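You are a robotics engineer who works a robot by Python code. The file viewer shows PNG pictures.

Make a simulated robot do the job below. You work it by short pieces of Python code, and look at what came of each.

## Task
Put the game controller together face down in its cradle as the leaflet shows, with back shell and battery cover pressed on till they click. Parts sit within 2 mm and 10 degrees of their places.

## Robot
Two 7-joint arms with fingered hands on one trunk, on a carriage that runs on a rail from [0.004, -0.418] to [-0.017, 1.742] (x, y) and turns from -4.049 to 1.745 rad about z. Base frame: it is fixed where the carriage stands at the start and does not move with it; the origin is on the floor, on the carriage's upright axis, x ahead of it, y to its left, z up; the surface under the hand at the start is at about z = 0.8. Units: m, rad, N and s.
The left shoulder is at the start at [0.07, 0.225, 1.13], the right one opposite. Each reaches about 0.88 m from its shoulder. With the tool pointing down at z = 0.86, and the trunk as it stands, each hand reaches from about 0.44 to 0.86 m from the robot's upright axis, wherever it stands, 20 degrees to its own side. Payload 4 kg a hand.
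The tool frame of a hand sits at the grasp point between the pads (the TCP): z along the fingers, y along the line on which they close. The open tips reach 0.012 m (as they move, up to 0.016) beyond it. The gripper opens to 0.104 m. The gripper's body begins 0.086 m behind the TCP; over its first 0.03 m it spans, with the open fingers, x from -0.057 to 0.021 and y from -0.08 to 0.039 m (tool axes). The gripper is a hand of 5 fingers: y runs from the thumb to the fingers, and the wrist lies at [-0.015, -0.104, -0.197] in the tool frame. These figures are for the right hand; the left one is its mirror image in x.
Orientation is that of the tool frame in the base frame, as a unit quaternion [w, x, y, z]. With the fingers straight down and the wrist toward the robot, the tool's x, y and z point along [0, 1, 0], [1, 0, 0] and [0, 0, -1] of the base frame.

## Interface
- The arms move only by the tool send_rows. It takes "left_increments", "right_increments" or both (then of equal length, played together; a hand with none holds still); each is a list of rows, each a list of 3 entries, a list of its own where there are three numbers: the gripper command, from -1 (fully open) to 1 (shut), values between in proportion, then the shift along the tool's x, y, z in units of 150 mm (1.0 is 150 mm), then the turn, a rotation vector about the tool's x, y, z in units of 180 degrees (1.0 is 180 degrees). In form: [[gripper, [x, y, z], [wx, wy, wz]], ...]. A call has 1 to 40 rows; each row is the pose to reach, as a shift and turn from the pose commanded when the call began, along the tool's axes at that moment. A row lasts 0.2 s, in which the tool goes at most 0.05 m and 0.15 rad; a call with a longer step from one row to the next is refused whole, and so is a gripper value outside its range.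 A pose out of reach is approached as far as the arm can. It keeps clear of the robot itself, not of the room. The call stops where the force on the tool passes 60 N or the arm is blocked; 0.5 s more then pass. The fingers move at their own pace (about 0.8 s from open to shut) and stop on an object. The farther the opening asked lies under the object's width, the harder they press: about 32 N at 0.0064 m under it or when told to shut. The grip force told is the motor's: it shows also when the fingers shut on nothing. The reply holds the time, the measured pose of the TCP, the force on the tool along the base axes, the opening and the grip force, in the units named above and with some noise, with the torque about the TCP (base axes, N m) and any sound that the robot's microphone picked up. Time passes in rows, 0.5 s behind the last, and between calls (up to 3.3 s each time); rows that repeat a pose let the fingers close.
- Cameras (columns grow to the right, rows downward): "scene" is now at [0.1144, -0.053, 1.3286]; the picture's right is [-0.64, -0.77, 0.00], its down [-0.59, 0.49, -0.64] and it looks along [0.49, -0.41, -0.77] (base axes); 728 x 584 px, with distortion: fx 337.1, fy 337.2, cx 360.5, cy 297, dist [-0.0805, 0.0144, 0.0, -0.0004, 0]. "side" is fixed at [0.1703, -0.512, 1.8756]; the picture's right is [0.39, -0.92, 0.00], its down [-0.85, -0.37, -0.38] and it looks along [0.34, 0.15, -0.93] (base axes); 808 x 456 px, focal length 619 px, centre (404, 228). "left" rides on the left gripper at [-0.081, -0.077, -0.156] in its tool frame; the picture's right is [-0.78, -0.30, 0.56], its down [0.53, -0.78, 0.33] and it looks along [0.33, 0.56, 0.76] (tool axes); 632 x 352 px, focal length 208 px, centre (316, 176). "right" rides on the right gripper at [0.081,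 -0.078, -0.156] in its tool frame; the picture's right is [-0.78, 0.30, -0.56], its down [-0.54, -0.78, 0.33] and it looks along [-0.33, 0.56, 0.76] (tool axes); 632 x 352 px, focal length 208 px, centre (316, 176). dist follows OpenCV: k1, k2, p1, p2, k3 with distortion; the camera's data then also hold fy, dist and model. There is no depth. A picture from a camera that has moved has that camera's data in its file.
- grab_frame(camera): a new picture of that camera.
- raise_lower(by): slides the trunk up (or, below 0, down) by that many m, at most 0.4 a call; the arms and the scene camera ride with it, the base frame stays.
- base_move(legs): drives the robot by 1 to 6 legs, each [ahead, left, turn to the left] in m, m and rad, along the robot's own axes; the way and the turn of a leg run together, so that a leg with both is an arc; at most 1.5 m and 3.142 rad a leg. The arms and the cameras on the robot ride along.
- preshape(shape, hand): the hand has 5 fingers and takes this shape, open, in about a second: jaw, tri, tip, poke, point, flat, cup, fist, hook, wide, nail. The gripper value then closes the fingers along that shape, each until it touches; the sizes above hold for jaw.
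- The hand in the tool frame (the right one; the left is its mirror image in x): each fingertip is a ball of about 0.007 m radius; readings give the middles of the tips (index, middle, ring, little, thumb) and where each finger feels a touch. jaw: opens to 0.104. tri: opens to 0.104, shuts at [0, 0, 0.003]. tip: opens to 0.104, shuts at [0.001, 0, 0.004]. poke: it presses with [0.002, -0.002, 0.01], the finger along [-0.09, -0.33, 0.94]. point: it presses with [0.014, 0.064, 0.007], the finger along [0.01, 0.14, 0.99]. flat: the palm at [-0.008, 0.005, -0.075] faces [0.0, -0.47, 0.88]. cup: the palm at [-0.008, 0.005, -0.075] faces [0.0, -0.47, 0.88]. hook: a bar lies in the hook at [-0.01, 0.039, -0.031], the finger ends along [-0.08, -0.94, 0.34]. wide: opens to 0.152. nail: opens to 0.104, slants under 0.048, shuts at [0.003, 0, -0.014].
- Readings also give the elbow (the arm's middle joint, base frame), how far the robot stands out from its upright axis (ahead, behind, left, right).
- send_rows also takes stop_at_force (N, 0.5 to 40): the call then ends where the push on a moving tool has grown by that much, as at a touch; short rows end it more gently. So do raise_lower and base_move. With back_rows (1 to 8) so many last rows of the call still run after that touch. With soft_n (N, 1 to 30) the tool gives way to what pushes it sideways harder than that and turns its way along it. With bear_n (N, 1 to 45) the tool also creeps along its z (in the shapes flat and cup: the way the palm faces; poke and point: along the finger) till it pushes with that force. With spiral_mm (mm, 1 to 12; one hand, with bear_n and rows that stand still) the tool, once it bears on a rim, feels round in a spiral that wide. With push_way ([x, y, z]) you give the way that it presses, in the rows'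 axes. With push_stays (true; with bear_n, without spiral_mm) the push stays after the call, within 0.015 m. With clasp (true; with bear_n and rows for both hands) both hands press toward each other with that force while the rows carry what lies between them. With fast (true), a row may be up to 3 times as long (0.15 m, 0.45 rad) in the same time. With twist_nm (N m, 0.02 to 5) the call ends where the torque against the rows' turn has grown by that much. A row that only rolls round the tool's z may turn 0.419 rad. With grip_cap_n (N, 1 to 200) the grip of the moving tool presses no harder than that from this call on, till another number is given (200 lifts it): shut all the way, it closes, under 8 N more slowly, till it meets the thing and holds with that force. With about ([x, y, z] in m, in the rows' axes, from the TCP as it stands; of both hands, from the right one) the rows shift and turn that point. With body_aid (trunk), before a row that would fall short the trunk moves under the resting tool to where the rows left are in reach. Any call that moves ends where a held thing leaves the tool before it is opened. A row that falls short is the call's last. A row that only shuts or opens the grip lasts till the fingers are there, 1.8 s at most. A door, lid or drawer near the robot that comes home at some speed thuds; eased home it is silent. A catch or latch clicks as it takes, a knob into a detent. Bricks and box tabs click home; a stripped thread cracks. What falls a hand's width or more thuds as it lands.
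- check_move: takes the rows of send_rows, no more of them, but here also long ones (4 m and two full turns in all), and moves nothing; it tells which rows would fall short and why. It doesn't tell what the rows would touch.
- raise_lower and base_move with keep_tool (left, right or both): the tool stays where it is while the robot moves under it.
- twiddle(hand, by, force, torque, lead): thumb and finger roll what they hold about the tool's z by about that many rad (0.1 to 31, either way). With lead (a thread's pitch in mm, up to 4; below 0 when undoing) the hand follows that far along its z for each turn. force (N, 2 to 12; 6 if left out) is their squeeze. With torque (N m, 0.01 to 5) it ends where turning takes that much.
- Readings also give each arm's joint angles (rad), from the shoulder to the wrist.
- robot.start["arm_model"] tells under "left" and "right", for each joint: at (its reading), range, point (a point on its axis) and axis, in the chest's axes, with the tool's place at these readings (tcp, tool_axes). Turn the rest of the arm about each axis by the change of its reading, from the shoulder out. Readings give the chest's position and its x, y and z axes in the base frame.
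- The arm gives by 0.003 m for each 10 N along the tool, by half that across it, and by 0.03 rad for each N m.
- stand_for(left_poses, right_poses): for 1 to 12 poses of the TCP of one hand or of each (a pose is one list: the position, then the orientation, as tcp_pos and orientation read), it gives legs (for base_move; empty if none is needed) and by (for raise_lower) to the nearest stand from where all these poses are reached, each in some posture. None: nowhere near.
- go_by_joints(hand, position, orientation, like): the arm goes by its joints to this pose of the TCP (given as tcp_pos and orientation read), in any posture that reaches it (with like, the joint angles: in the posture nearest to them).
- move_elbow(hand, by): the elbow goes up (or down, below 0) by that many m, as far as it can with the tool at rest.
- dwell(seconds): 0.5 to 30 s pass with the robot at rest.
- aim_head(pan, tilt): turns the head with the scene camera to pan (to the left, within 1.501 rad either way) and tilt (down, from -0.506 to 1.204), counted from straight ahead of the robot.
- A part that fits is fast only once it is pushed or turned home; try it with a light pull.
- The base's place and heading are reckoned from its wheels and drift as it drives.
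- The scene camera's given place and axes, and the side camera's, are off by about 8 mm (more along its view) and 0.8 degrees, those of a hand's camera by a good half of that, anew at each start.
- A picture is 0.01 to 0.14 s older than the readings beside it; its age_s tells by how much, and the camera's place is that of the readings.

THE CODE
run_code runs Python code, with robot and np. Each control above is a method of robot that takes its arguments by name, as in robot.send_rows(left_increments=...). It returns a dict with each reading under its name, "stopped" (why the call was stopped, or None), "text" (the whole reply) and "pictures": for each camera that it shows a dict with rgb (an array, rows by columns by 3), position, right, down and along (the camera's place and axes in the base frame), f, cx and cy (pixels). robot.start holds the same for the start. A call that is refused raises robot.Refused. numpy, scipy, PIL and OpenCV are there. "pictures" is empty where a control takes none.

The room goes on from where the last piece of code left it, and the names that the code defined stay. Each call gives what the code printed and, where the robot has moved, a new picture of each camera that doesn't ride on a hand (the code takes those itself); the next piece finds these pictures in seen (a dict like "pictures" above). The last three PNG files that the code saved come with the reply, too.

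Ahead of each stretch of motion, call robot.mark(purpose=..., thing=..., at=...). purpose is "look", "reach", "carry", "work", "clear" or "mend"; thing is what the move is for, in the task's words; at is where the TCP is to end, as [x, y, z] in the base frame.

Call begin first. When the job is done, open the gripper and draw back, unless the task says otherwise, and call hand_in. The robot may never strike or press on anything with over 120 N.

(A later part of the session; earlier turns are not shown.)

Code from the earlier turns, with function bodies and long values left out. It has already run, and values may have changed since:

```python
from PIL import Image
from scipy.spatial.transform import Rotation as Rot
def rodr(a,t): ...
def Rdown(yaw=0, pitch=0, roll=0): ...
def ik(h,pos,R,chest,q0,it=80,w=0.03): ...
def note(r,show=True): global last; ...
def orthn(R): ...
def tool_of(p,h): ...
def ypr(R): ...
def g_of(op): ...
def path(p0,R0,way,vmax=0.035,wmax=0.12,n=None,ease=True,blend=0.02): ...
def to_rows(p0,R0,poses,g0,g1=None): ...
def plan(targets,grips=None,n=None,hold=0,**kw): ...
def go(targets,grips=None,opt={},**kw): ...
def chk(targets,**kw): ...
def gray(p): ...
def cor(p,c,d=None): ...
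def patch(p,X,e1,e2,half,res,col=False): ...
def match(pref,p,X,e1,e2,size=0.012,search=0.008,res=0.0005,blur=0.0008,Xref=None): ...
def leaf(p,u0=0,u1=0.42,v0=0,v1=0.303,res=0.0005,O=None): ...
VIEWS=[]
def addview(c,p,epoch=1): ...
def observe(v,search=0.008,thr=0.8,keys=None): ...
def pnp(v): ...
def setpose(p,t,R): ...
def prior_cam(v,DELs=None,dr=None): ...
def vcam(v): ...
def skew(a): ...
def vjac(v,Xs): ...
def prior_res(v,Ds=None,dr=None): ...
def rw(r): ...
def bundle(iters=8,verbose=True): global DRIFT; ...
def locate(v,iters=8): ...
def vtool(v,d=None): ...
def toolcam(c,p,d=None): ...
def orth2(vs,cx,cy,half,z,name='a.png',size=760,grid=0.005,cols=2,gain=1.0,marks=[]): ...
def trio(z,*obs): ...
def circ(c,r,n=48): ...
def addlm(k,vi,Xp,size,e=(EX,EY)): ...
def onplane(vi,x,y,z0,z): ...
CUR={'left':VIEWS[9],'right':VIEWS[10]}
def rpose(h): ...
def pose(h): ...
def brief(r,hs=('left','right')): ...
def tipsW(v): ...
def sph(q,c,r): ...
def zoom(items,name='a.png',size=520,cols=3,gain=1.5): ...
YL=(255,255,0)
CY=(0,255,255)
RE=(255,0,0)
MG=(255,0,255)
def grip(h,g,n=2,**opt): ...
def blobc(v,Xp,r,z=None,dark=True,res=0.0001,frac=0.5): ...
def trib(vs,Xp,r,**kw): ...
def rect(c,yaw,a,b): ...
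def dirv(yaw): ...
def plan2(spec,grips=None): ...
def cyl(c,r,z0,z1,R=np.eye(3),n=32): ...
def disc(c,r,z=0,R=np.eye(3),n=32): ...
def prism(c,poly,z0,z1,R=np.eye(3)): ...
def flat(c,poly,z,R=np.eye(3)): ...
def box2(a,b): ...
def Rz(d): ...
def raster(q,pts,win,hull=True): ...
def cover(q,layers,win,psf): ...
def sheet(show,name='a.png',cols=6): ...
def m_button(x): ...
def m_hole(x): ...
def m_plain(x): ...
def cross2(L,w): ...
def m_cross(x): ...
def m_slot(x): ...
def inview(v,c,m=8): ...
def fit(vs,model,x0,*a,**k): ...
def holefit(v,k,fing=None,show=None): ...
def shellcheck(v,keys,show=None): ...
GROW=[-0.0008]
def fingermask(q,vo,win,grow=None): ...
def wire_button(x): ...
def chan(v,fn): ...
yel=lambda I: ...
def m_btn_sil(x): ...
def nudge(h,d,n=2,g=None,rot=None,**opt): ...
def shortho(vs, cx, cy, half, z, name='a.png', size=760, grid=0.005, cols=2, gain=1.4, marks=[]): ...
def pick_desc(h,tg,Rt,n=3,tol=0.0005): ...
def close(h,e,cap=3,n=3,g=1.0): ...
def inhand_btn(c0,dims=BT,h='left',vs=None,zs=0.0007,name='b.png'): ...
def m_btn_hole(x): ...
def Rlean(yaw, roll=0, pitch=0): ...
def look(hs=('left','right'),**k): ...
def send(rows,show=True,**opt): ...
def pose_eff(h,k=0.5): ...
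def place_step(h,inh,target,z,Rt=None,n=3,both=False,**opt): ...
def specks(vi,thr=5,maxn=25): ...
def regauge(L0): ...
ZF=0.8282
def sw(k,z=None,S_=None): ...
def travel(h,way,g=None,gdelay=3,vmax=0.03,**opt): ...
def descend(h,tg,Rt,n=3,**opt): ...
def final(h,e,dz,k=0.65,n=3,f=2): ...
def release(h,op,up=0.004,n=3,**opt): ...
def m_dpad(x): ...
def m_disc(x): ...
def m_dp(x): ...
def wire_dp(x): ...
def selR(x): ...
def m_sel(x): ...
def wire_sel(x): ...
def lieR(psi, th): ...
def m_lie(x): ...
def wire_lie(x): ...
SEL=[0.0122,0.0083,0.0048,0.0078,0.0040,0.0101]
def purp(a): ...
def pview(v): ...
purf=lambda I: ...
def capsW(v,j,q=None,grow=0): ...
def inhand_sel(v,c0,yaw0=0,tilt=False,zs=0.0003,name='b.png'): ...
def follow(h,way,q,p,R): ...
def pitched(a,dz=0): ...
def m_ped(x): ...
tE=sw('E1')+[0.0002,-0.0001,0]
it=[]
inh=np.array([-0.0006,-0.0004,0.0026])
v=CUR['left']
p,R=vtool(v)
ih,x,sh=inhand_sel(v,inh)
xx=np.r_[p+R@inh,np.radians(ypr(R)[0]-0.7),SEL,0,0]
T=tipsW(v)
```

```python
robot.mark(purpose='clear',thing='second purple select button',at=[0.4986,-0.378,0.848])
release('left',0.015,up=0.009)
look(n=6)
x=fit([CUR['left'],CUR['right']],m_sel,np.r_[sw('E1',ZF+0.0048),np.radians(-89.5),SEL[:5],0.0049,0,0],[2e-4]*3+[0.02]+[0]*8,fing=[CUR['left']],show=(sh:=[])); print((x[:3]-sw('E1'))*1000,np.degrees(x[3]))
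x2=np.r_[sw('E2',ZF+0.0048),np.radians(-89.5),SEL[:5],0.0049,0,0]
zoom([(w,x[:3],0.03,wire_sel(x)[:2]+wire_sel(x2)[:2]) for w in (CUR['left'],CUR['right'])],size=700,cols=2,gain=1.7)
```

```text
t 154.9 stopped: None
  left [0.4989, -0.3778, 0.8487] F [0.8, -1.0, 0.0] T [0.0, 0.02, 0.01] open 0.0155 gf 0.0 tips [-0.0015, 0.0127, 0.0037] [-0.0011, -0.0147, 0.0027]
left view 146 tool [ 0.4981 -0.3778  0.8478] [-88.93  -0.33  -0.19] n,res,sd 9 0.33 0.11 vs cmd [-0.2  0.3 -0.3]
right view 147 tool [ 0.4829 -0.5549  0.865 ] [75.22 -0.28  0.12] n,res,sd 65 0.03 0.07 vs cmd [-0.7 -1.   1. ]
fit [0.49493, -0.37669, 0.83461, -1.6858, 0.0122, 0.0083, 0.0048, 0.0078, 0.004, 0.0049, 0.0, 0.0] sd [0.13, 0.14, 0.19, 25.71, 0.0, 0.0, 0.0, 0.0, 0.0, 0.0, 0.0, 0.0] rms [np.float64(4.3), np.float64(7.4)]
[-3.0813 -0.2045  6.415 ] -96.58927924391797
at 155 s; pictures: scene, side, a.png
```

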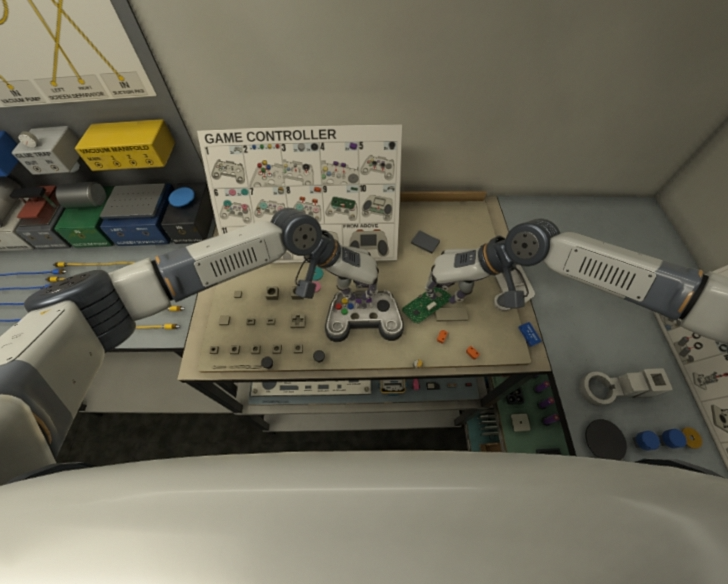

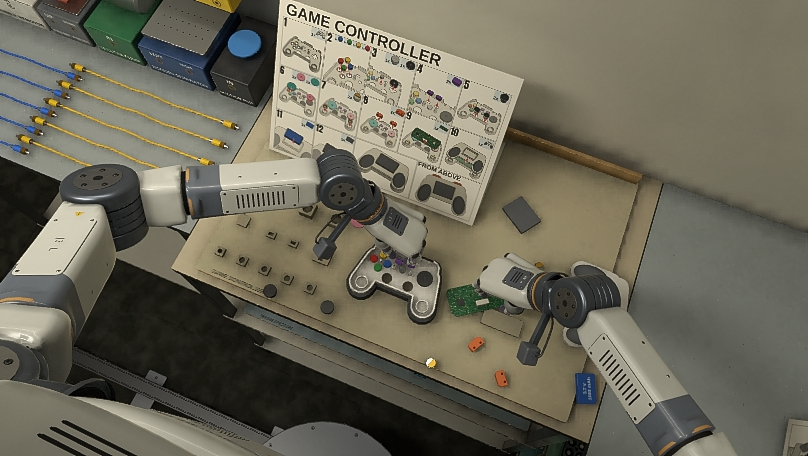

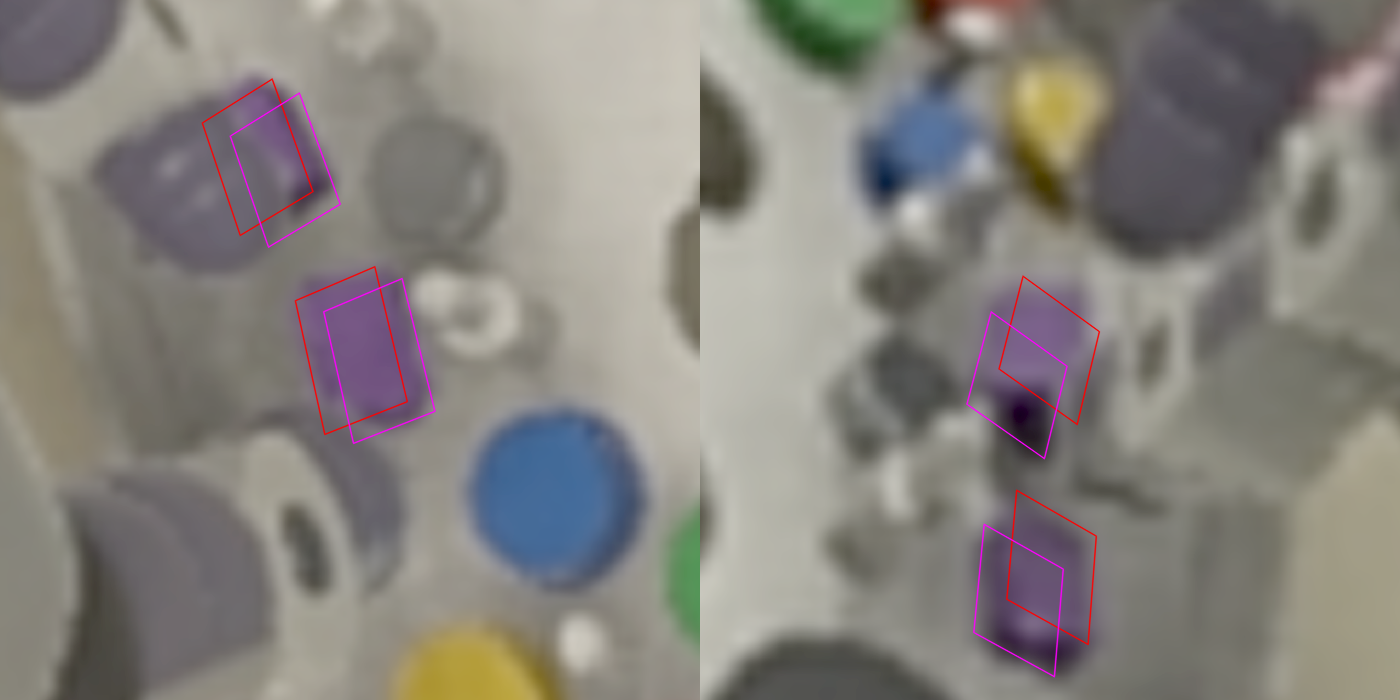

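```python
res_=[]
for ty in (-0.3,-0.6,-0.9):
    sh=[]; x=fit([CUR['left'],CUR['right']],m_sel,np.r_[sw('E1',ZF+0.008)+[-0.004,0,0],np.radians(-89.5),SEL,0,ty],[2e-4]*3+[0.02]+[0]*6+[0.02,0.02],fing=[CUR['left']],show=sh,iters=14)
    Rb=selR(x); print((x[:3]-sw('E1'))*1000,np.degrees(x[[3,10,11]]),'stem end',(x[:3]+Rb@[0,0,-0.0101]-sw('E1'))*1000); res_.append((x,sh))
sheet(sum([r[1] for r in res_],[]),'b.png',6)
x=res_[1][0]
zoom([(w,x[:3]-[0,0,.003],0.018,m) for m in (wire_sel(x)+[(rect(tE,90,0.009,0.005),CY)],[]) for w in (CUR['left'],CUR['right'])],size=600,cols=2,gain=1.5)
```

```text
fit [0.49412, -0.37642, 0.83469, -1.6599, 0.0122, 0.0083, 0.0048, 0.0078, 0.004, 0.0101, -0.11498, -0.34746] sd [0.14, 0.12, 0.17, 20.06, 0.0, 0.0, 0.0, 0.0, 0.0, 0.0, 26.96, 23.34] rms [np.float64(4.2), np.float64(7.4)]
[-3.8934  0.06    6.4941] [-95.1052  -6.5881 -19.9078] stem end [-0.4619 -1.0755 -2.937 ]
fit [0.49315, -0.37638, 0.83455, -1.62039, 0.0122, 0.0083, 0.0048, 0.0078, 0.004, 0.0101, -0.14966, -0.62709] sd [0.14, 0.15, 0.15, 23.68, 0.0, 0.0, 0.0, 0.0, 0.0, 0.0, 42.12, 29.55] rms [np.float64(4.2), np.float64(6.6)]
[-4.8644  0.0984  6.3518] [-92.8413  -8.5746 -35.9295] stem end [ 1.0395 -1.3106 -1.721 ]
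fit [0.49307, -0.37647, 0.83459, -1.6105, 0.0122, 0.0083, 0.0048, 0.0078, 0.004, 0.0101, -0.11126, -0.6509] sd [0.12, 0.12, 0.15, 20.38, 0.0, 0.0, 0.0, 0.0, 0.0, 0.0, 24.01, 26.92] rms [np.float64(4.2), np.float64(6.7)]
[-4.9434  0.0133  6.39  ] [-92.2746  -6.3745 -37.2941] stem end [ 1.1633 -1.0305 -1.5867]
at 155 s; pictures: b.png, a.png
```

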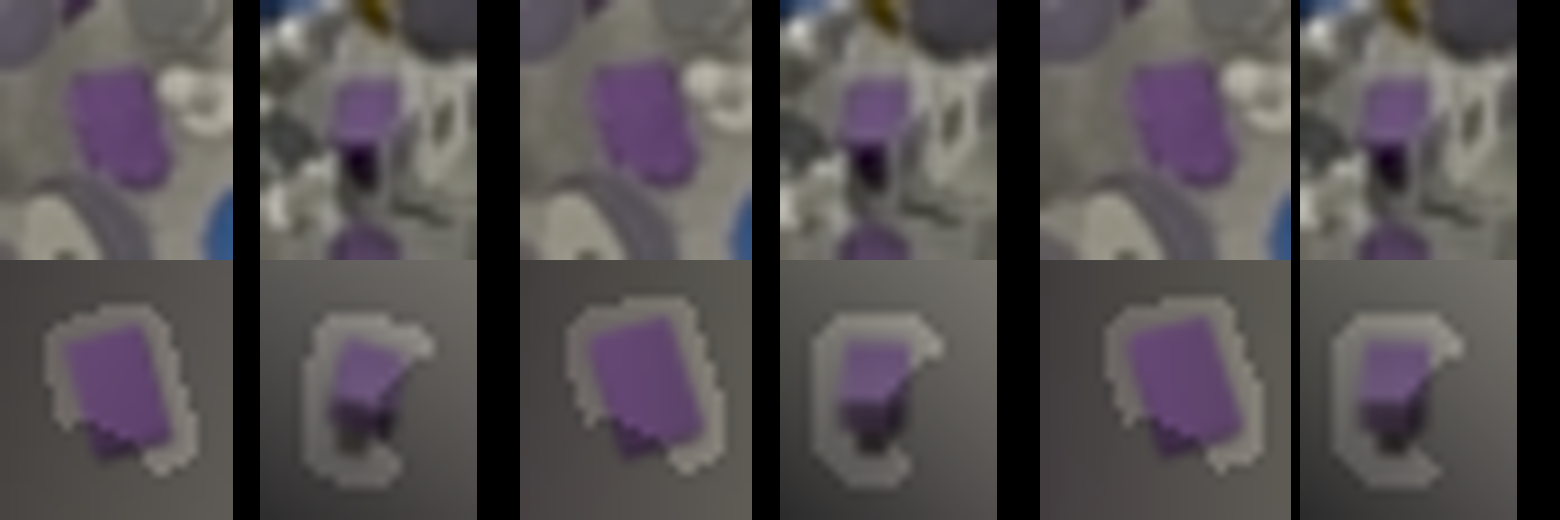

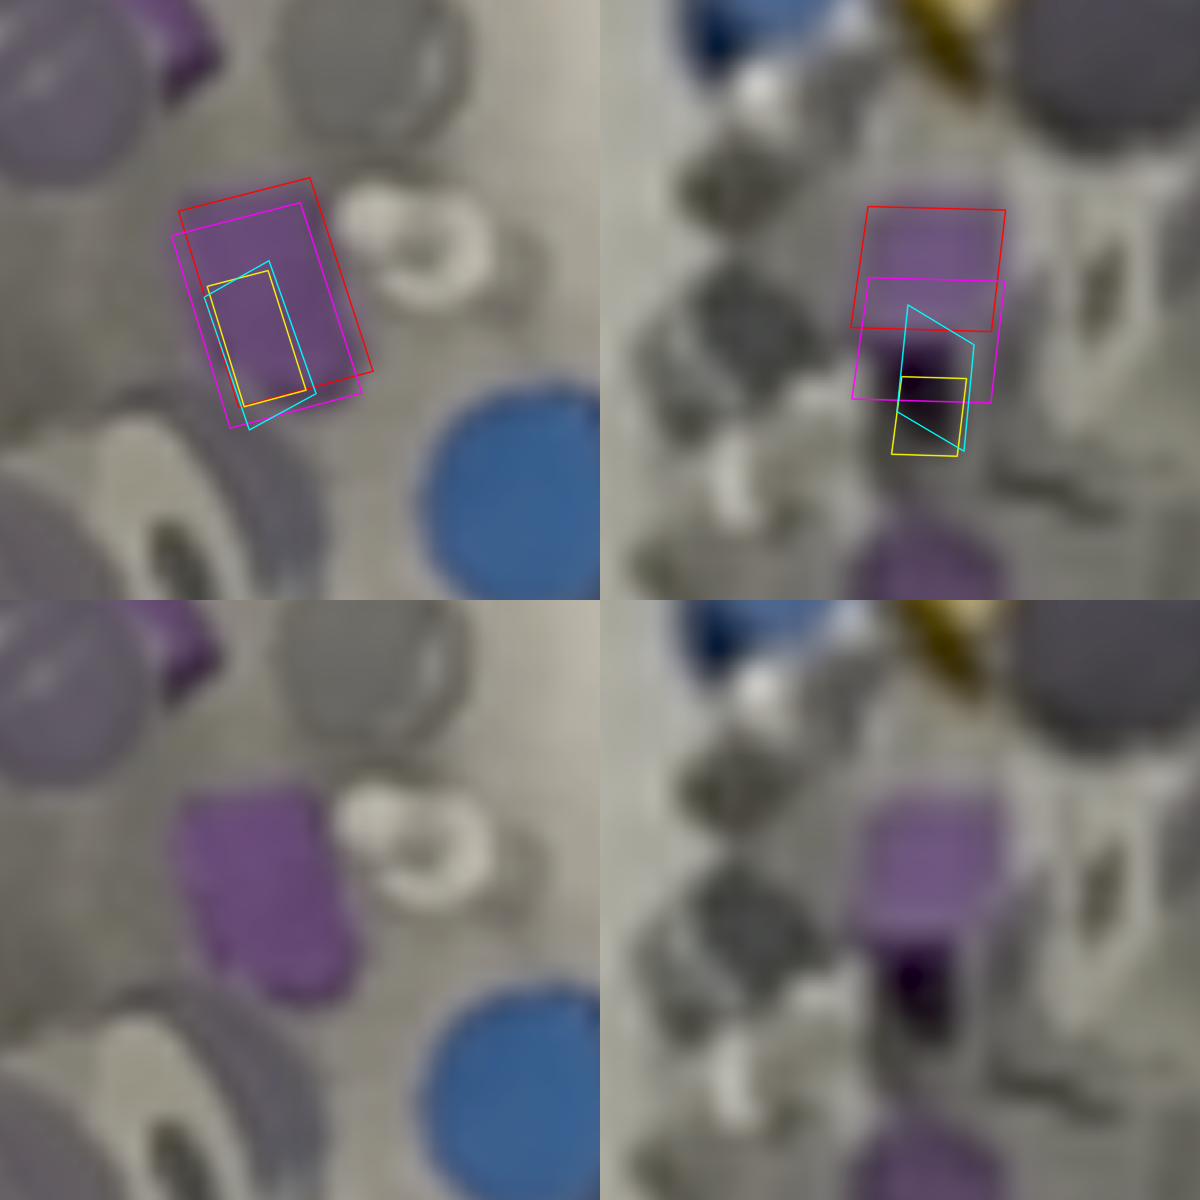

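```python
from scipy.spatial import ConvexHull
def clipz(P,z):
    P=np.array(P); out=[p for p in P if p[2]>=z]
    for i in range(len(P)):
        for j in range(i):
            if (P[i,2]-z)*(P[j,2]-z)<0: t=(z-P[i,2])/(P[j,2]-P[i,2]); out.append(P[i]+t*(P[j]-P[i]))
    return np.array(out) if len(out)>2 else np.repeat(P[:1],3,0)
def m_sel2(x):
    c=x[:3]; R=selR(x); a,b,tf=x[4:7]; F=lambda P:c+np.array(P)@R.T
    return [flat(tE,box2(0.005,0.009),0),clipz(prism(c,box2(x[7],x[8]),-x[9],-x[6],R),ZF-0.002),prism(c,box2(a,b),-tf,0,R),F([[a/2,s*b/2,z] for s in(1,-1) for z in(0,-tf)]),flat(c,box2(a,b),0,R)]
look(n=16,keep=True)
GROW0=GROW[0]; GROW[0]=-0.0008
res_=[]
for tx in (-0.5,-0.25,0,0.25):
  for ty in (-0.3,-0.65):
    sh=[]; x=fit([CUR['left'],CUR['right']],m_sel2,np.r_[sw('E1',ZF+0.0065)+[-0.0045,0,0],np.radians(-89.5),SEL,tx,ty],[2e-4]*3+[0.02]+[0]*6+[0.02,0.02],fing=[CUR['left']],show=sh,iters=16,roi=lambda x:np.vstack([sw('E1')+[a,b,z] for a in(-.009,.003) for b in (-.007,.007) for z in (0,.007)]),margin=0.5)
    Rb=selR(x); print('   ',((x[:3]-sw('E1'))*1000).round(1),np.degrees(x[[3,10,11]]).round(0),'stem end',((x[:3]+Rb@[0,0,-0.0101]-sw('E1'))*1000).round(1),'lowest flange',round((prism(x[:3],box2(x[4],x[5]),-x[6],0,Rb)[:,2].min()-ZF)*1000,1)); res_.append((x,sh))
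GROW[0]=GROW0
sheet(sum([r[1] for r in res_[1::2]],[])[:6],'b.png',6)
zoom([(w,sw('E1',ZF+0.004),0.016,[]) for w in (CUR['left'],CUR['right'],chan(CUR['left'],purf),chan(CUR['right'],purf))],size=600,cols=2,gain=1.5)
```

```text
left view 148 tool [ 0.4982 -0.3778  0.8478] [-88.93  -0.35  -0.19] n,res,sd 11 0.3 0.11 vs cmd [-0.2  0.3 -0.3]
right view 149 tool [ 0.4829 -0.5549  0.865 ] [75.22 -0.28  0.12] n,res,sd 66 0.03 0.07 vs cmd [-0.7 -1.   1. ]
fit [0.49313, -0.3764, 0.83497, -1.67601, 0.0122, 0.0083, 0.0048, 0.0078, 0.004, 0.0101, -0.06275, -0.63127] sd [0.13, 0.14, 0.16, 24.13, 0.0, 0.0, 0.0, 0.0, 0.0, 0.0, 33.04, 32.46] rms [np.float64(4.3), np.float64(5.5)]
    [-4.9  0.1  6.8] [-96.  -4. -36.] stem end [ 1.1 -0.5 -1.4] lowest flange 0.4
fit [0.49303, -0.37641, 0.83497, -1.66064, 0.0122, 0.0083, 0.0048, 0.0078, 0.004, 0.0101, -0.07167, -0.64508] sd [0.12, 0.16, 0.16, 24.6, 0.0, 0.0, 0.0, 0.0, 0.0, 0.0, 31.1, 33.02] rms [np.float64(4.3), np.float64(5.5)]
    [-5.   0.1  6.8] [-95.  -4. -37.] stem end [ 1.1 -0.6 -1.3] lowest flange 0.4
fit [0.49393, -0.37637, 0.83505, -1.66623, 0.0122, 0.0083, 0.0048, 0.0078, 0.004, 0.0101, -0.06866, -0.32692] sd [0.16, 0.14, 0.23, 21.2, 0.0, 0.0, 0.0, 0.0, 0.0, 0.0, 36.53, 25.83] rms [np.float64(4.2), np.float64(6.2)]
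    [-4.1  0.1  6.8] [-95.  -4. -19.] stem end [-0.8 -0.6 -2.7] lowest flange 0.7
fit [0.49315, -0.37644, 0.83491, -1.65521, 0.0122, 0.0083, 0.0048, 0.0078, 0.004, 0.0101, -0.05259, -0.64961] sd [0.13, 0.15, 0.16, 25.61, 0.0, 0.0, 0.0, 0.0, 0.0, 0.0, 23.63, 33.15] rms [np.float64(4.3), np.float64(5.5)]
    [-4.9  0.   6.7] [-95.  -3. -37.] stem end [ 1.2 -0.5 -1.3] lowest flange 0.4
fit [0.49404, -0.37631, 0.83494, -1.68312, 0.0122, 0.0083, 0.0048, 0.0078, 0.004, 0.0101, -0.10325, -0.31546] sd [0.14, 0.13, 0.21, 24.41, 0.0, 0.0, 0.0, 0.0, 0.0, 0.0, 40.85, 31.22] rms [np.float64(4.2), np.float64(6.1)]
    [-4.   0.2  6.7] [-96.  -6. -18.] stem end [-0.8 -0.9 -2.8] lowest flange 0.5
fit [0.49315, -0.37643, 0.83494, -1.6532, 0.0122, 0.0083, 0.0048, 0.0078, 0.004, 0.0101, -0.05137, -0.64589] sd [0.13, 0.15, 0.15, 23.81, 0.0, 0.0, 0.0, 0.0, 0.0, 0.0, 23.89, 32.72] rms [np.float64(4.3), np.float64(5.5)]
    [-4.9  0.   6.7] [-95.  -3. -37.] stem end [ 1.2 -0.4 -1.3] lowest flange 0.4
fit [0.49394, -0.37629, 0.83491, -1.66191, 0.0122, 0.0083, 0.0048, 0.0078, 0.004, 0.0101, -0.08109, -0.3469] sd [0.15, 0.15, 0.24, 19.72, 0.0, 0.0, 0.0, 0.0, 0.0, 0.0, 47.34, 32.31] rms [np.float64(4.2), np.float64(6.1)]
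    [-4.1  0.2  6.7] [-95.  -5. -20.] stem end [-0.6 -0.6 -2.8] lowest flange 0.5
fit [0.49306, -0.37647, 0.83494, -1.65918, 0.0122, 0.0083, 0.0048, 0.0078, 0.004, 0.0101, -0.05181, -0.65924] sd [0.13, 0.14, 0.16, 23.97, 0.0, 0.0, 0.0, 0.0, 0.0, 0.0, 30.06, 29.44] rms [np.float64(4.2), np.float64(5.6)]
    [-5.   0.   6.7] [-95.  -3. -38.] stem end [ 1.2 -0.5 -1.2] lowest flange 0.4
at 155 s; pictures: b.png, a.png
```

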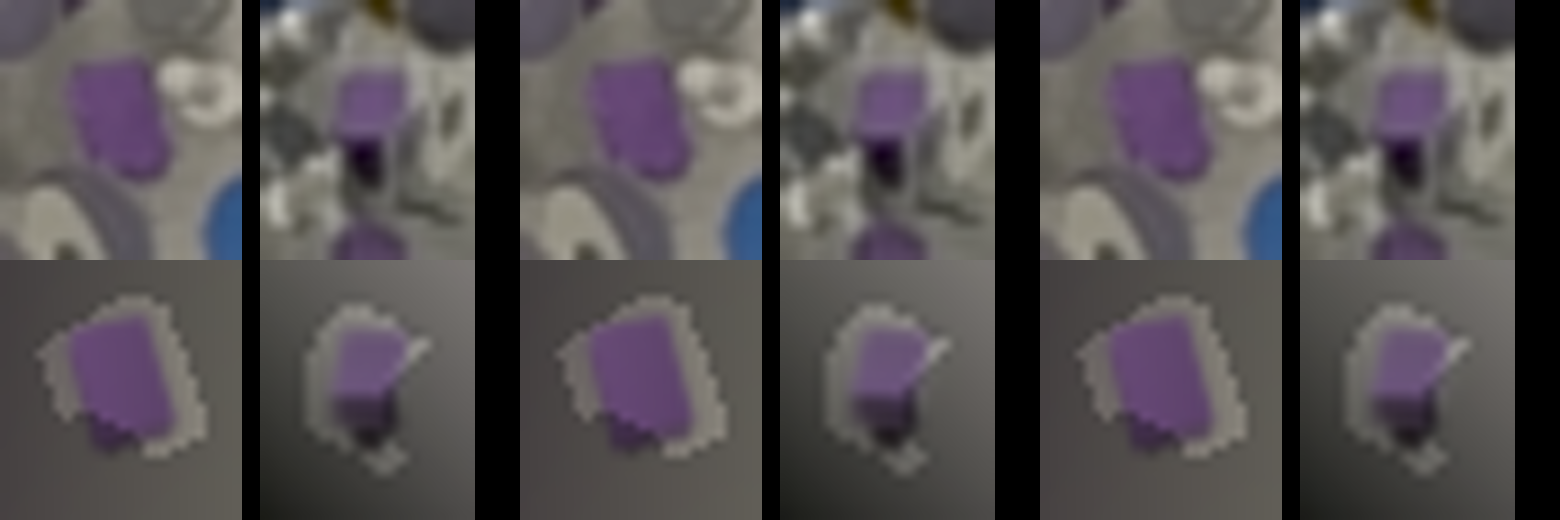

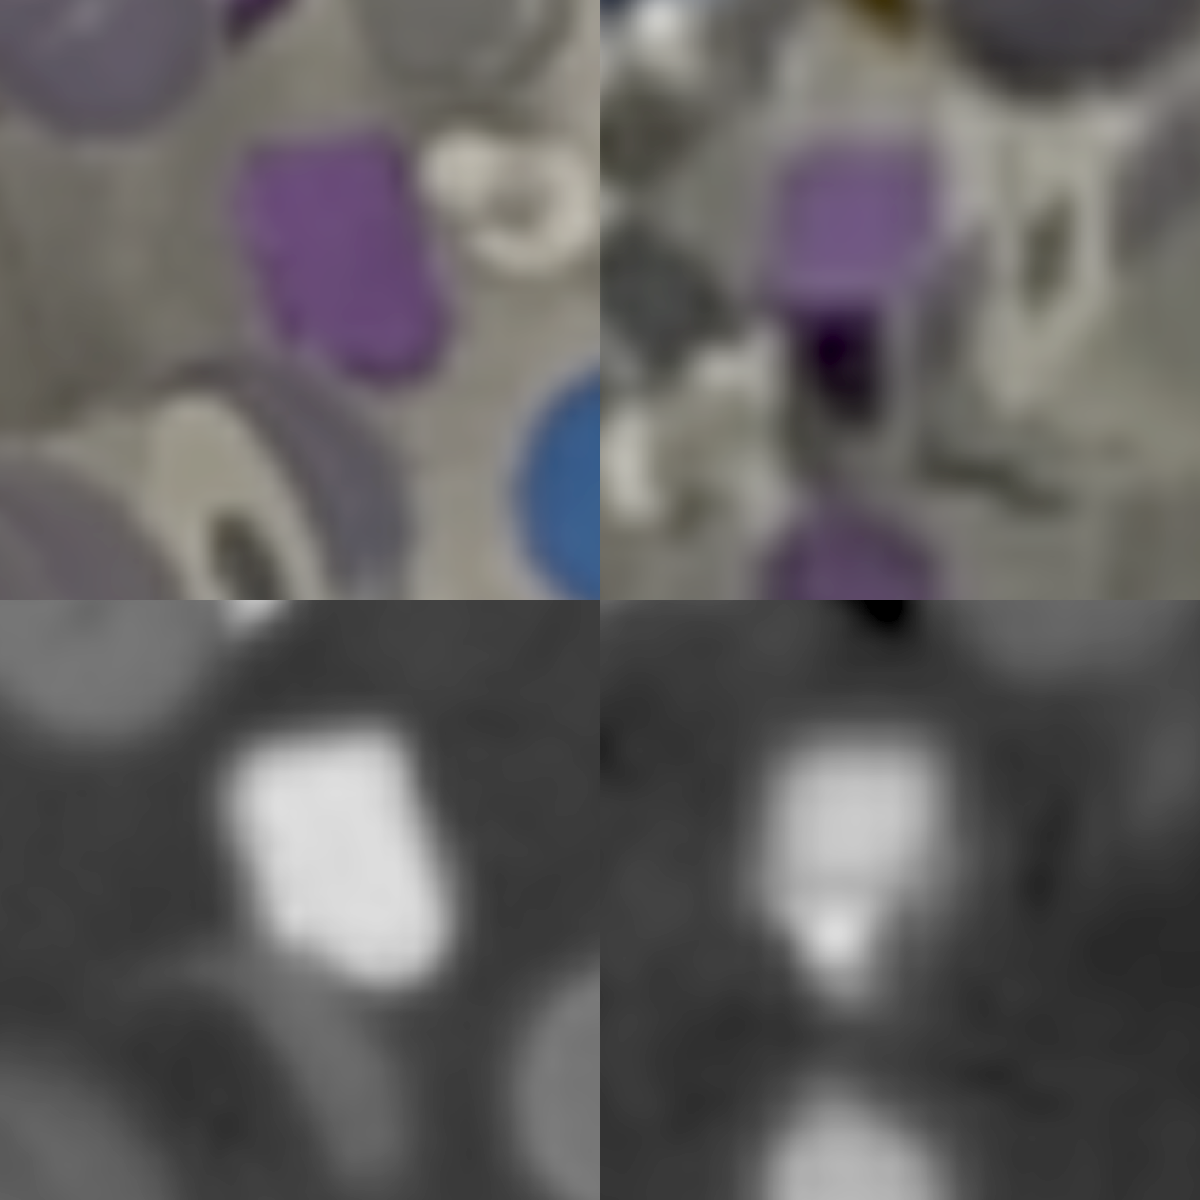

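```python
p,R=pose('left'); c=sw('E1')+[0.0001,-0.0003,0]; bc=np.array([-0.0006,-0.0008,0.0])
def P_(dx,z): q=c+[dx,0,0]-R@bc; q[2]=z; return (q,R)
robot.mark(purpose='mend',thing='second purple select button',at=[float(a) for a in P_(0,0.8436)[0]])
ps=[P_(-0.003,0.8495),P_(-0.0047,0.8492),P_(-0.0047,0.8482),P_(-0.0035,0.8468),P_(-0.002,0.8455),P_(-0.0005,0.8444),P_(0.0003,0.8438)]
send({'left_increments':to_rows(p,R,ps,g_of(0.001))},stop_at_force=3,grip_cap_n=2)
look(n=8); T=tipsW(CUR['left']); print((T[[0,4]]-c)*1000)
x2=np.r_[c+[0,0,0.0049],np.radians(-89.5),SEL[:5],0.0049,0,0]
zoom([(w,c+[0,0,.005],0.022,wire_sel(x2)[:2]) for w in (CUR['left'],CUR['right'])],size=700,cols=2,gain=1.7)
```

```text
t 156.6 stopped: None
  left [0.499, -0.378, 0.8447] F [1.0, 0.1, -0.1] T [-0.01, -0.02, -0.03] open 0.0002 gf 1.6 tips [-0.0022, 0.0045, 0.0041] [0.0002, -0.0068, 0.0026]
left view 150 tool [ 0.4993 -0.3784  0.8442] [-88.98  -0.39  -0.21] n,res,sd 14 0.21 0.1 vs cmd [ 0.  -0.5  0.1]
right view 151 tool [ 0.483  -0.5549  0.865 ] [75.23 -0.27  0.14] n,res,sd 63 0.03 0.08 vs cmd [-0.6 -0.9  1. ]
[[-0.9644 -6.1549 11.9225]
 [ 1.2398  5.1959 13.3372]]
at 157 s; pictures: scene, side, a.png
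```

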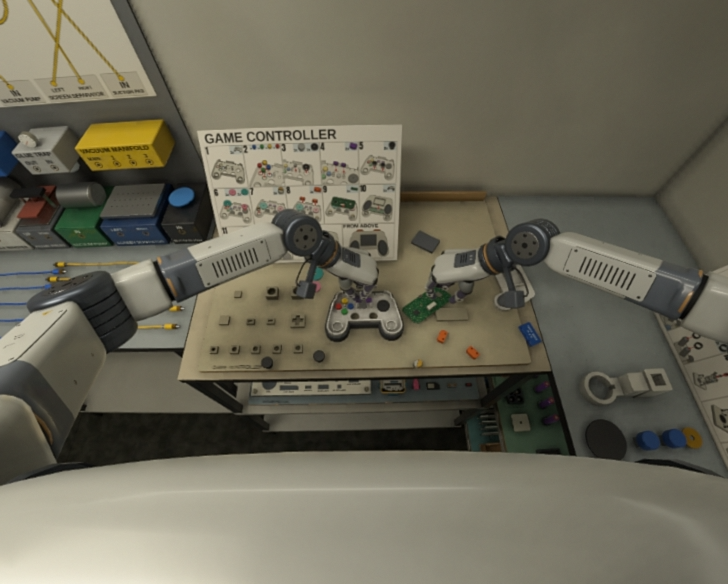

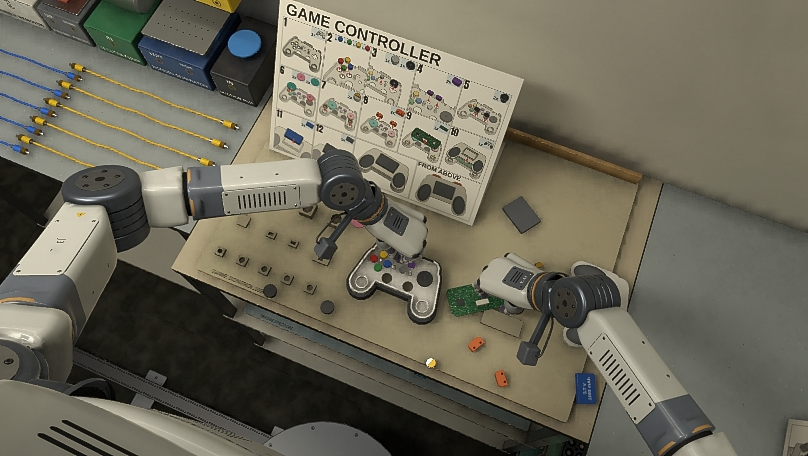

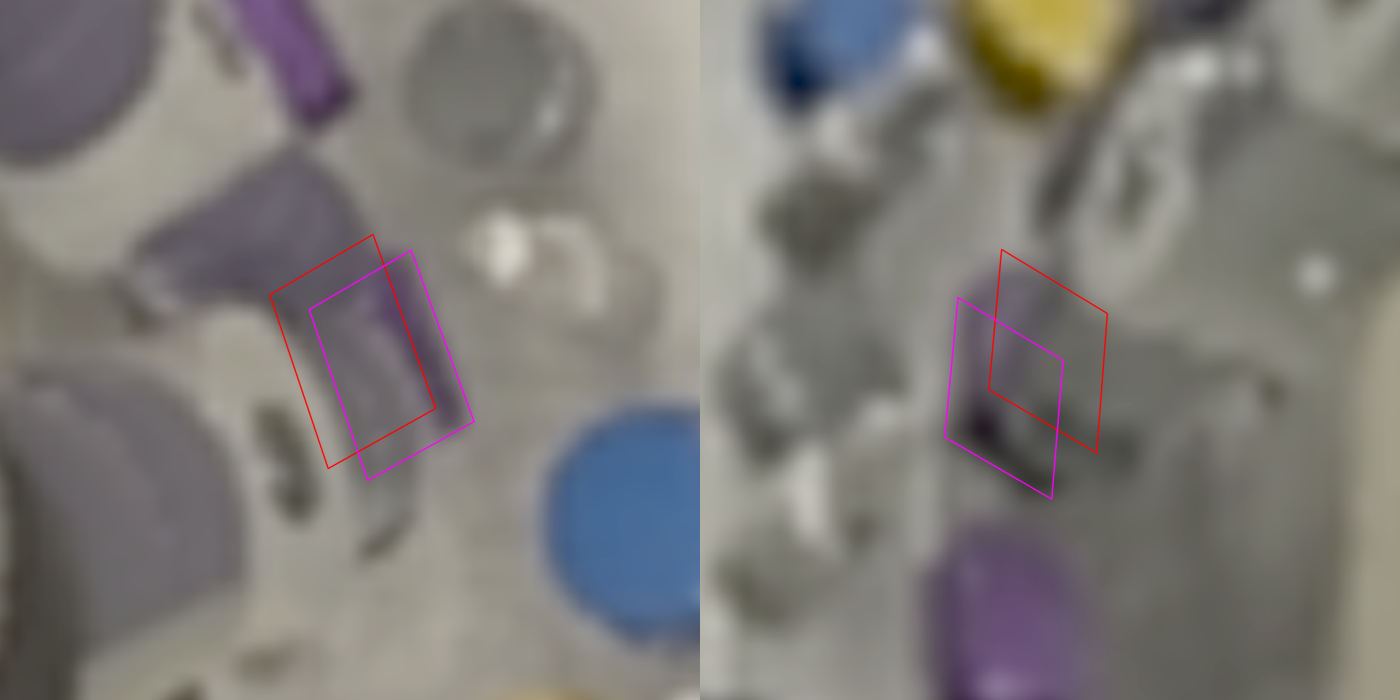

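```python
s1=np.array([0.370,-0.296,0.829]); s2=np.array([0.357,-0.191,0.829])
zoom([(VIEWS[i],s-[0,0,0.009],0.022,[]) for s in (s1,s2) for i in (135,130,137,106,121)],size=320,cols=5,gain=1.9)
for s in (s1,s2):
    print([(i,VIEWS[i]['c'],round(float(np.linalg.norm(vcam(VIEWS[i])['position']-s)),2)) for i in range(100,len(VIEWS)) if inview(VIEWS[i],s,15) and (VIEWS[i]['c']=='left' or i==151)])
Image.fromarray(leaf(vcam(VIEWS[121]))).save('b.png')
```

```text
[(101, 'left', 0.18), (103, 'left', 0.18), (105, 'left', 0.16), (106, 'left', 0.16), (107, 'left', 0.2), (117, 'left', 0.21), (119, 'left', 0.19), (120, 'left', 0.19), (122, 'left', 0.19), (124, 'left', 0.18), (126, 'left', 0.18), (128, 'left', 0.18), (130, 'left', 0.4), (131, 'left', 0.39), (132, 'left', 0.4), (133, 'left', 0.41), (134, 'left', 0.41), (135, 'left', 0.34), (136, 'left', 0.33), (137, 'left', 0.34), (138, 'left', 0.33), (139, 'left', 0.33), (140, 'left', 0.19), (142, 'left', 0.18), (144, 'left', 0.18), (146, 'left', 0.19), (148, 'left', 0.19), (150, 'left', 0.18)]
[(130, 'left', 0.32), (131, 'left', 0.31), (132, 'left', 0.32), (133, 'left', 0.32), (134, 'left', 0.32), (135, 'left', 0.23), (136, 'left', 0.23), (137, 'left', 0.25), (138, 'left', 0.24), (139, 'left', 0.24)]
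at 157 s; pictures: a.png, b.png
```

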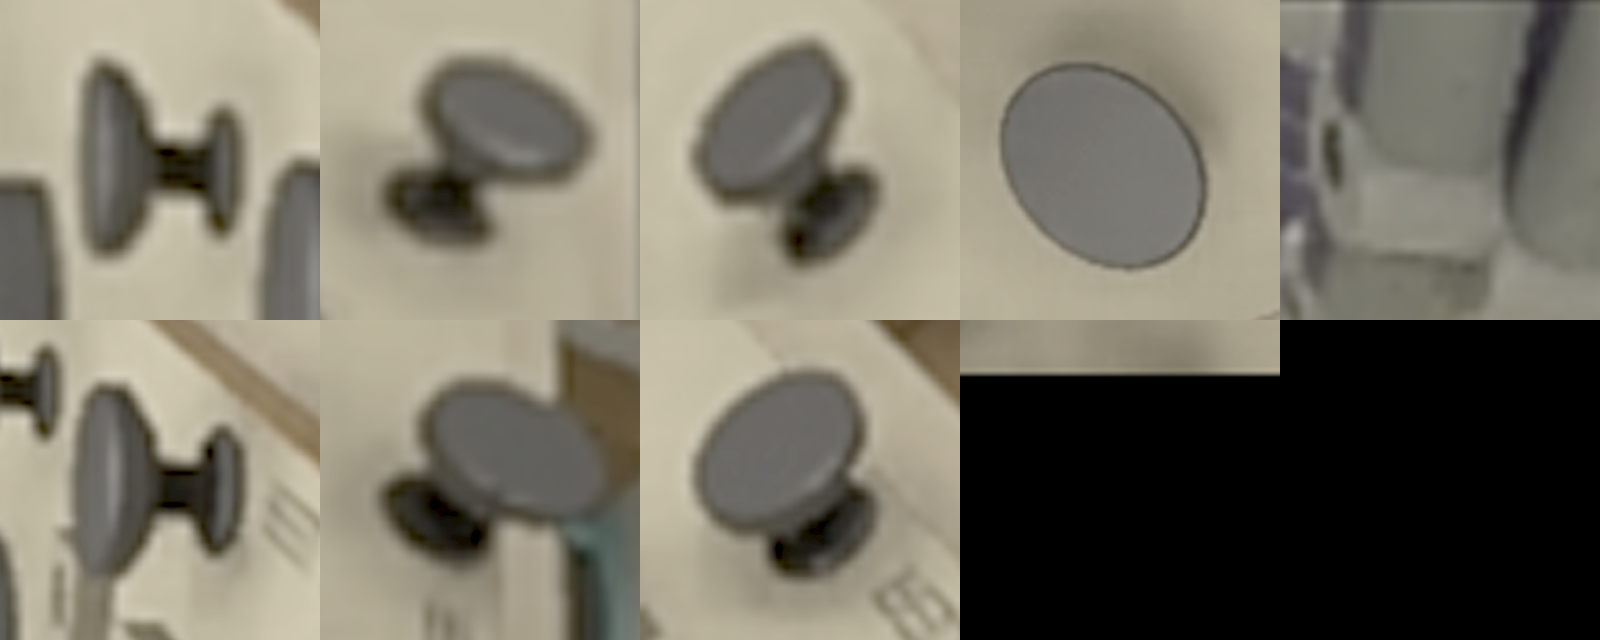

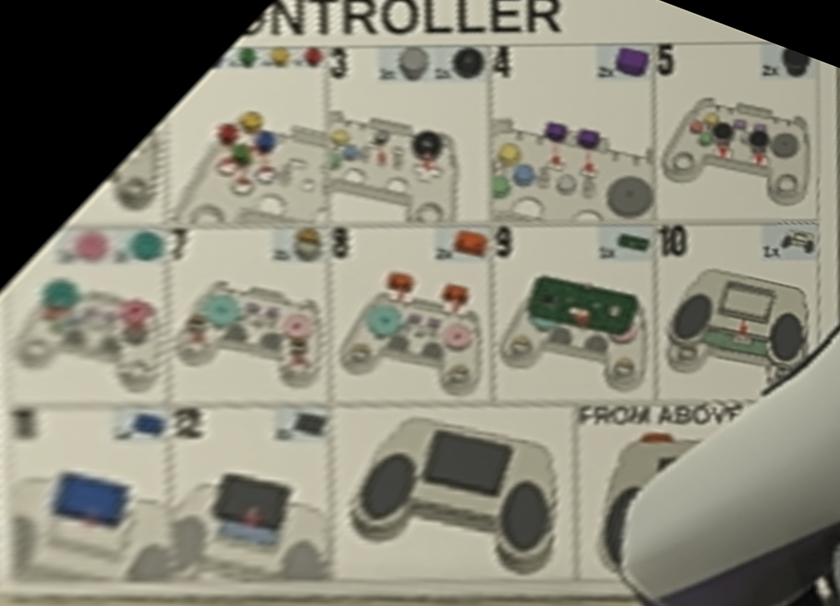

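```python
def m_stick(x):
    c=x[:3]; r1,t1,r2,t2,rn,rc,tc,H=x[3:11]; R=Rot.from_rotvec([x[11],x[12],0]).as_matrix() if len(x)>11 else np.eye(3)
    return [cyl(c,rc,-H,-H+tc,R),disc(c,rc,-H+tc,R),cyl(c,rn,-H+tc,-t2,R),np.vstack([disc(c,r1,-t1,R),disc(c,r2,-t2,R)]),cyl(c,r1,-t1,0,R),disc(c,r1,0,R)]
def wire_stick(x):
    c=x[:3]; r1,t1,r2,t2,rn,rc,tc,H=x[3:11]; R=Rot.from_rotvec([x[11],x[12],0]).as_matrix() if len(x)>11 else np.eye(3); cl=lambda a:np.vstack([a,a[:1]])
    return [(cl(disc(c,r1,0,R)),RE),(cl(disc(c,r1,-t1,R)),MG),(cl(disc(c,r2,-t2,R)),MG),(cl(disc(c,rc,-H,R)),YL)]
d0=[0.0125,0.002,0.006,0.007,0.0035,0.008,0.003,0.019]
sh=[]; k1=fit([VIEWS[i] for i in (135,137,130,106,122,117)],m_stick,np.r_[s1,d0],[2e-4]*11,show=sh,iters=12,prior=[1]*3+[.002]*8)
k2=fit([VIEWS[i] for i in (135,136,137,130,92,34) if inview(VIEWS[i],s2,15)],m_stick,np.r_[s2,d0],[2e-4]*11,show=sh,iters=12,prior=[1]*3+[.002]*8)
sheet(sh,'a.png',6)
```

```text
fit [0.37067, -0.29458, 0.82937, 0.01175, 0.00315, 0.00803, 0.00668, 0.00331, 0.00807, 0.00209, 0.01889] sd [0.01, 0.01, 0.03, 0.01, 0.07, 0.15, 0.09, 0.04, 0.05, 0.09, 0.06] rms [np.float64(5.6), np.float64(5.6), np.float64(5.6), np.float64(3.5), np.float64(3.4), np.float64(5.5)]
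fit [0.3579, -0.18984, 0.8297, 0.01174, 0.00376, 0.00762, 0.00699, 0.0034, 0.0082, 0.00209, 0.01918] sd [0.01, 0.02, 0.02, 0.01, 0.05, 0.11, 0.07, 0.02, 0.02, 0.05, 0.04] rms [np.float64(6.6), np.float64(6.9), np.float64(5.2), np.float64(6.5), np.float64(3.3)]
at 157 s; pictures: a.png
```

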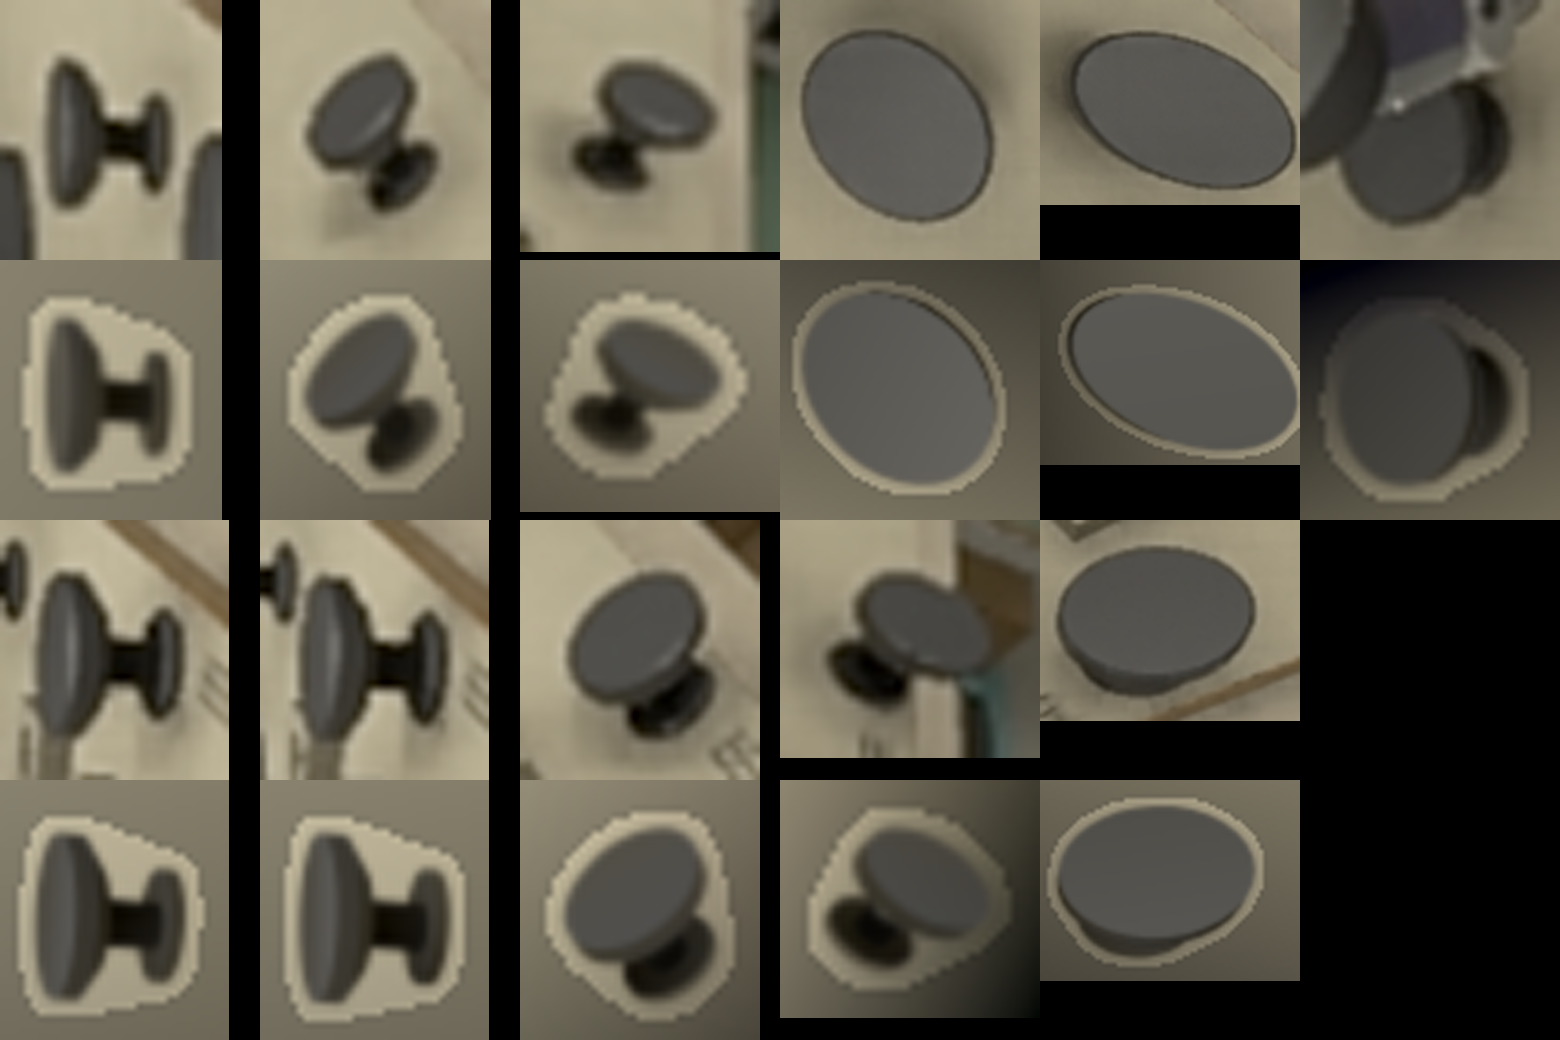

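```python
STK=[0.01175,0.0034,0.0078,0.0068,0.0034,0.0081,0.0021,0.0192]; INK=np.array([-0.0005,0.0,0.0019])
Rt=Rdown(-85); tg=k1[:3]-Rt@INK
robot.mark(purpose='reach',thing='first stick',at=[float(a) for a in tg])
p,R=pose('left')
way=[(p+[-0.002,0.002,0.022],R),(np.r_[0.42,-0.325,0.872],Rdown(-87)),(tg+[0,0,0.018],Rt)]
travel('left',way,g=g_of(0.031),gdelay=2)
look(n=6); v=CUR['left']
x=fit([v],m_stick,np.r_[k1[:3],STK],[2e-4]*2+[0]*9,fing=[v],show=(sh:=[]))
for k in ('E1','E2'):
    xe=fit([CUR['right'],v],m_sel,np.r_[sw(k,ZF+0.0048),np.radians(-89.5),SEL[:5],0.0049,0,0],[2e-4]*2+[0,0.02]+[0]*8,verbose=False); print(k,(xe[:3]-sw(k))*1000,np.degrees(xe[3]))
W=sum([wire_sel(np.r_[sw(k,ZF+0.0049),np.radians(-89.5),SEL[:5],0.0049,0,0])[:1] for k in ('E1','E2')],[])
zoom([(v,x[:3],0.03,wire_stick(x)),(CUR['right'],sw((0.014,0),ZF+.004),0.028,W)],size=700,cols=2)
```

```text
t 159.0 stopped: None
  left [0.3707, -0.2935, 0.85] F [-1.1, 0.3, 0.6] T [-0.03, -0.01, 0.0] open 0.0294 gf 0.0 tips [-0.0001, 0.0217, 0.004] [-0.0001, -0.0247, 0.0033]
left view 152 tool [ 0.3706 -0.2951  0.8501] [-85.     0.08   0.41] n,res,sd 10 0.07 0.29 vs cmd [-0.2 -0.1  1.6]
right view 153 tool [ 0.4829 -0.5549  0.8649] [75.21 -0.29  0.14] n,res,sd 81 0.03 0.07 vs cmd [-0.7 -0.9  0.9]
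fit [0.37095, -0.29474, 0.82937, 0.01175, 0.0034, 0.0078, 0.0068, 0.0034, 0.0081, 0.0021, 0.0192] sd [0.05, 0.05, 0.0, 0.0, 0.0, 0.0, 0.0, 0.0, 0.0, 0.0, 0.0] rms [np.float64(3.2)]
E1 [ 0.3401 -0.2375  4.8   ] -95.67086658442982
E2 [ 0.2092 -0.6742  4.8   ] -81.96946393630317
at 159 s; pictures: scene, side, a.png
```

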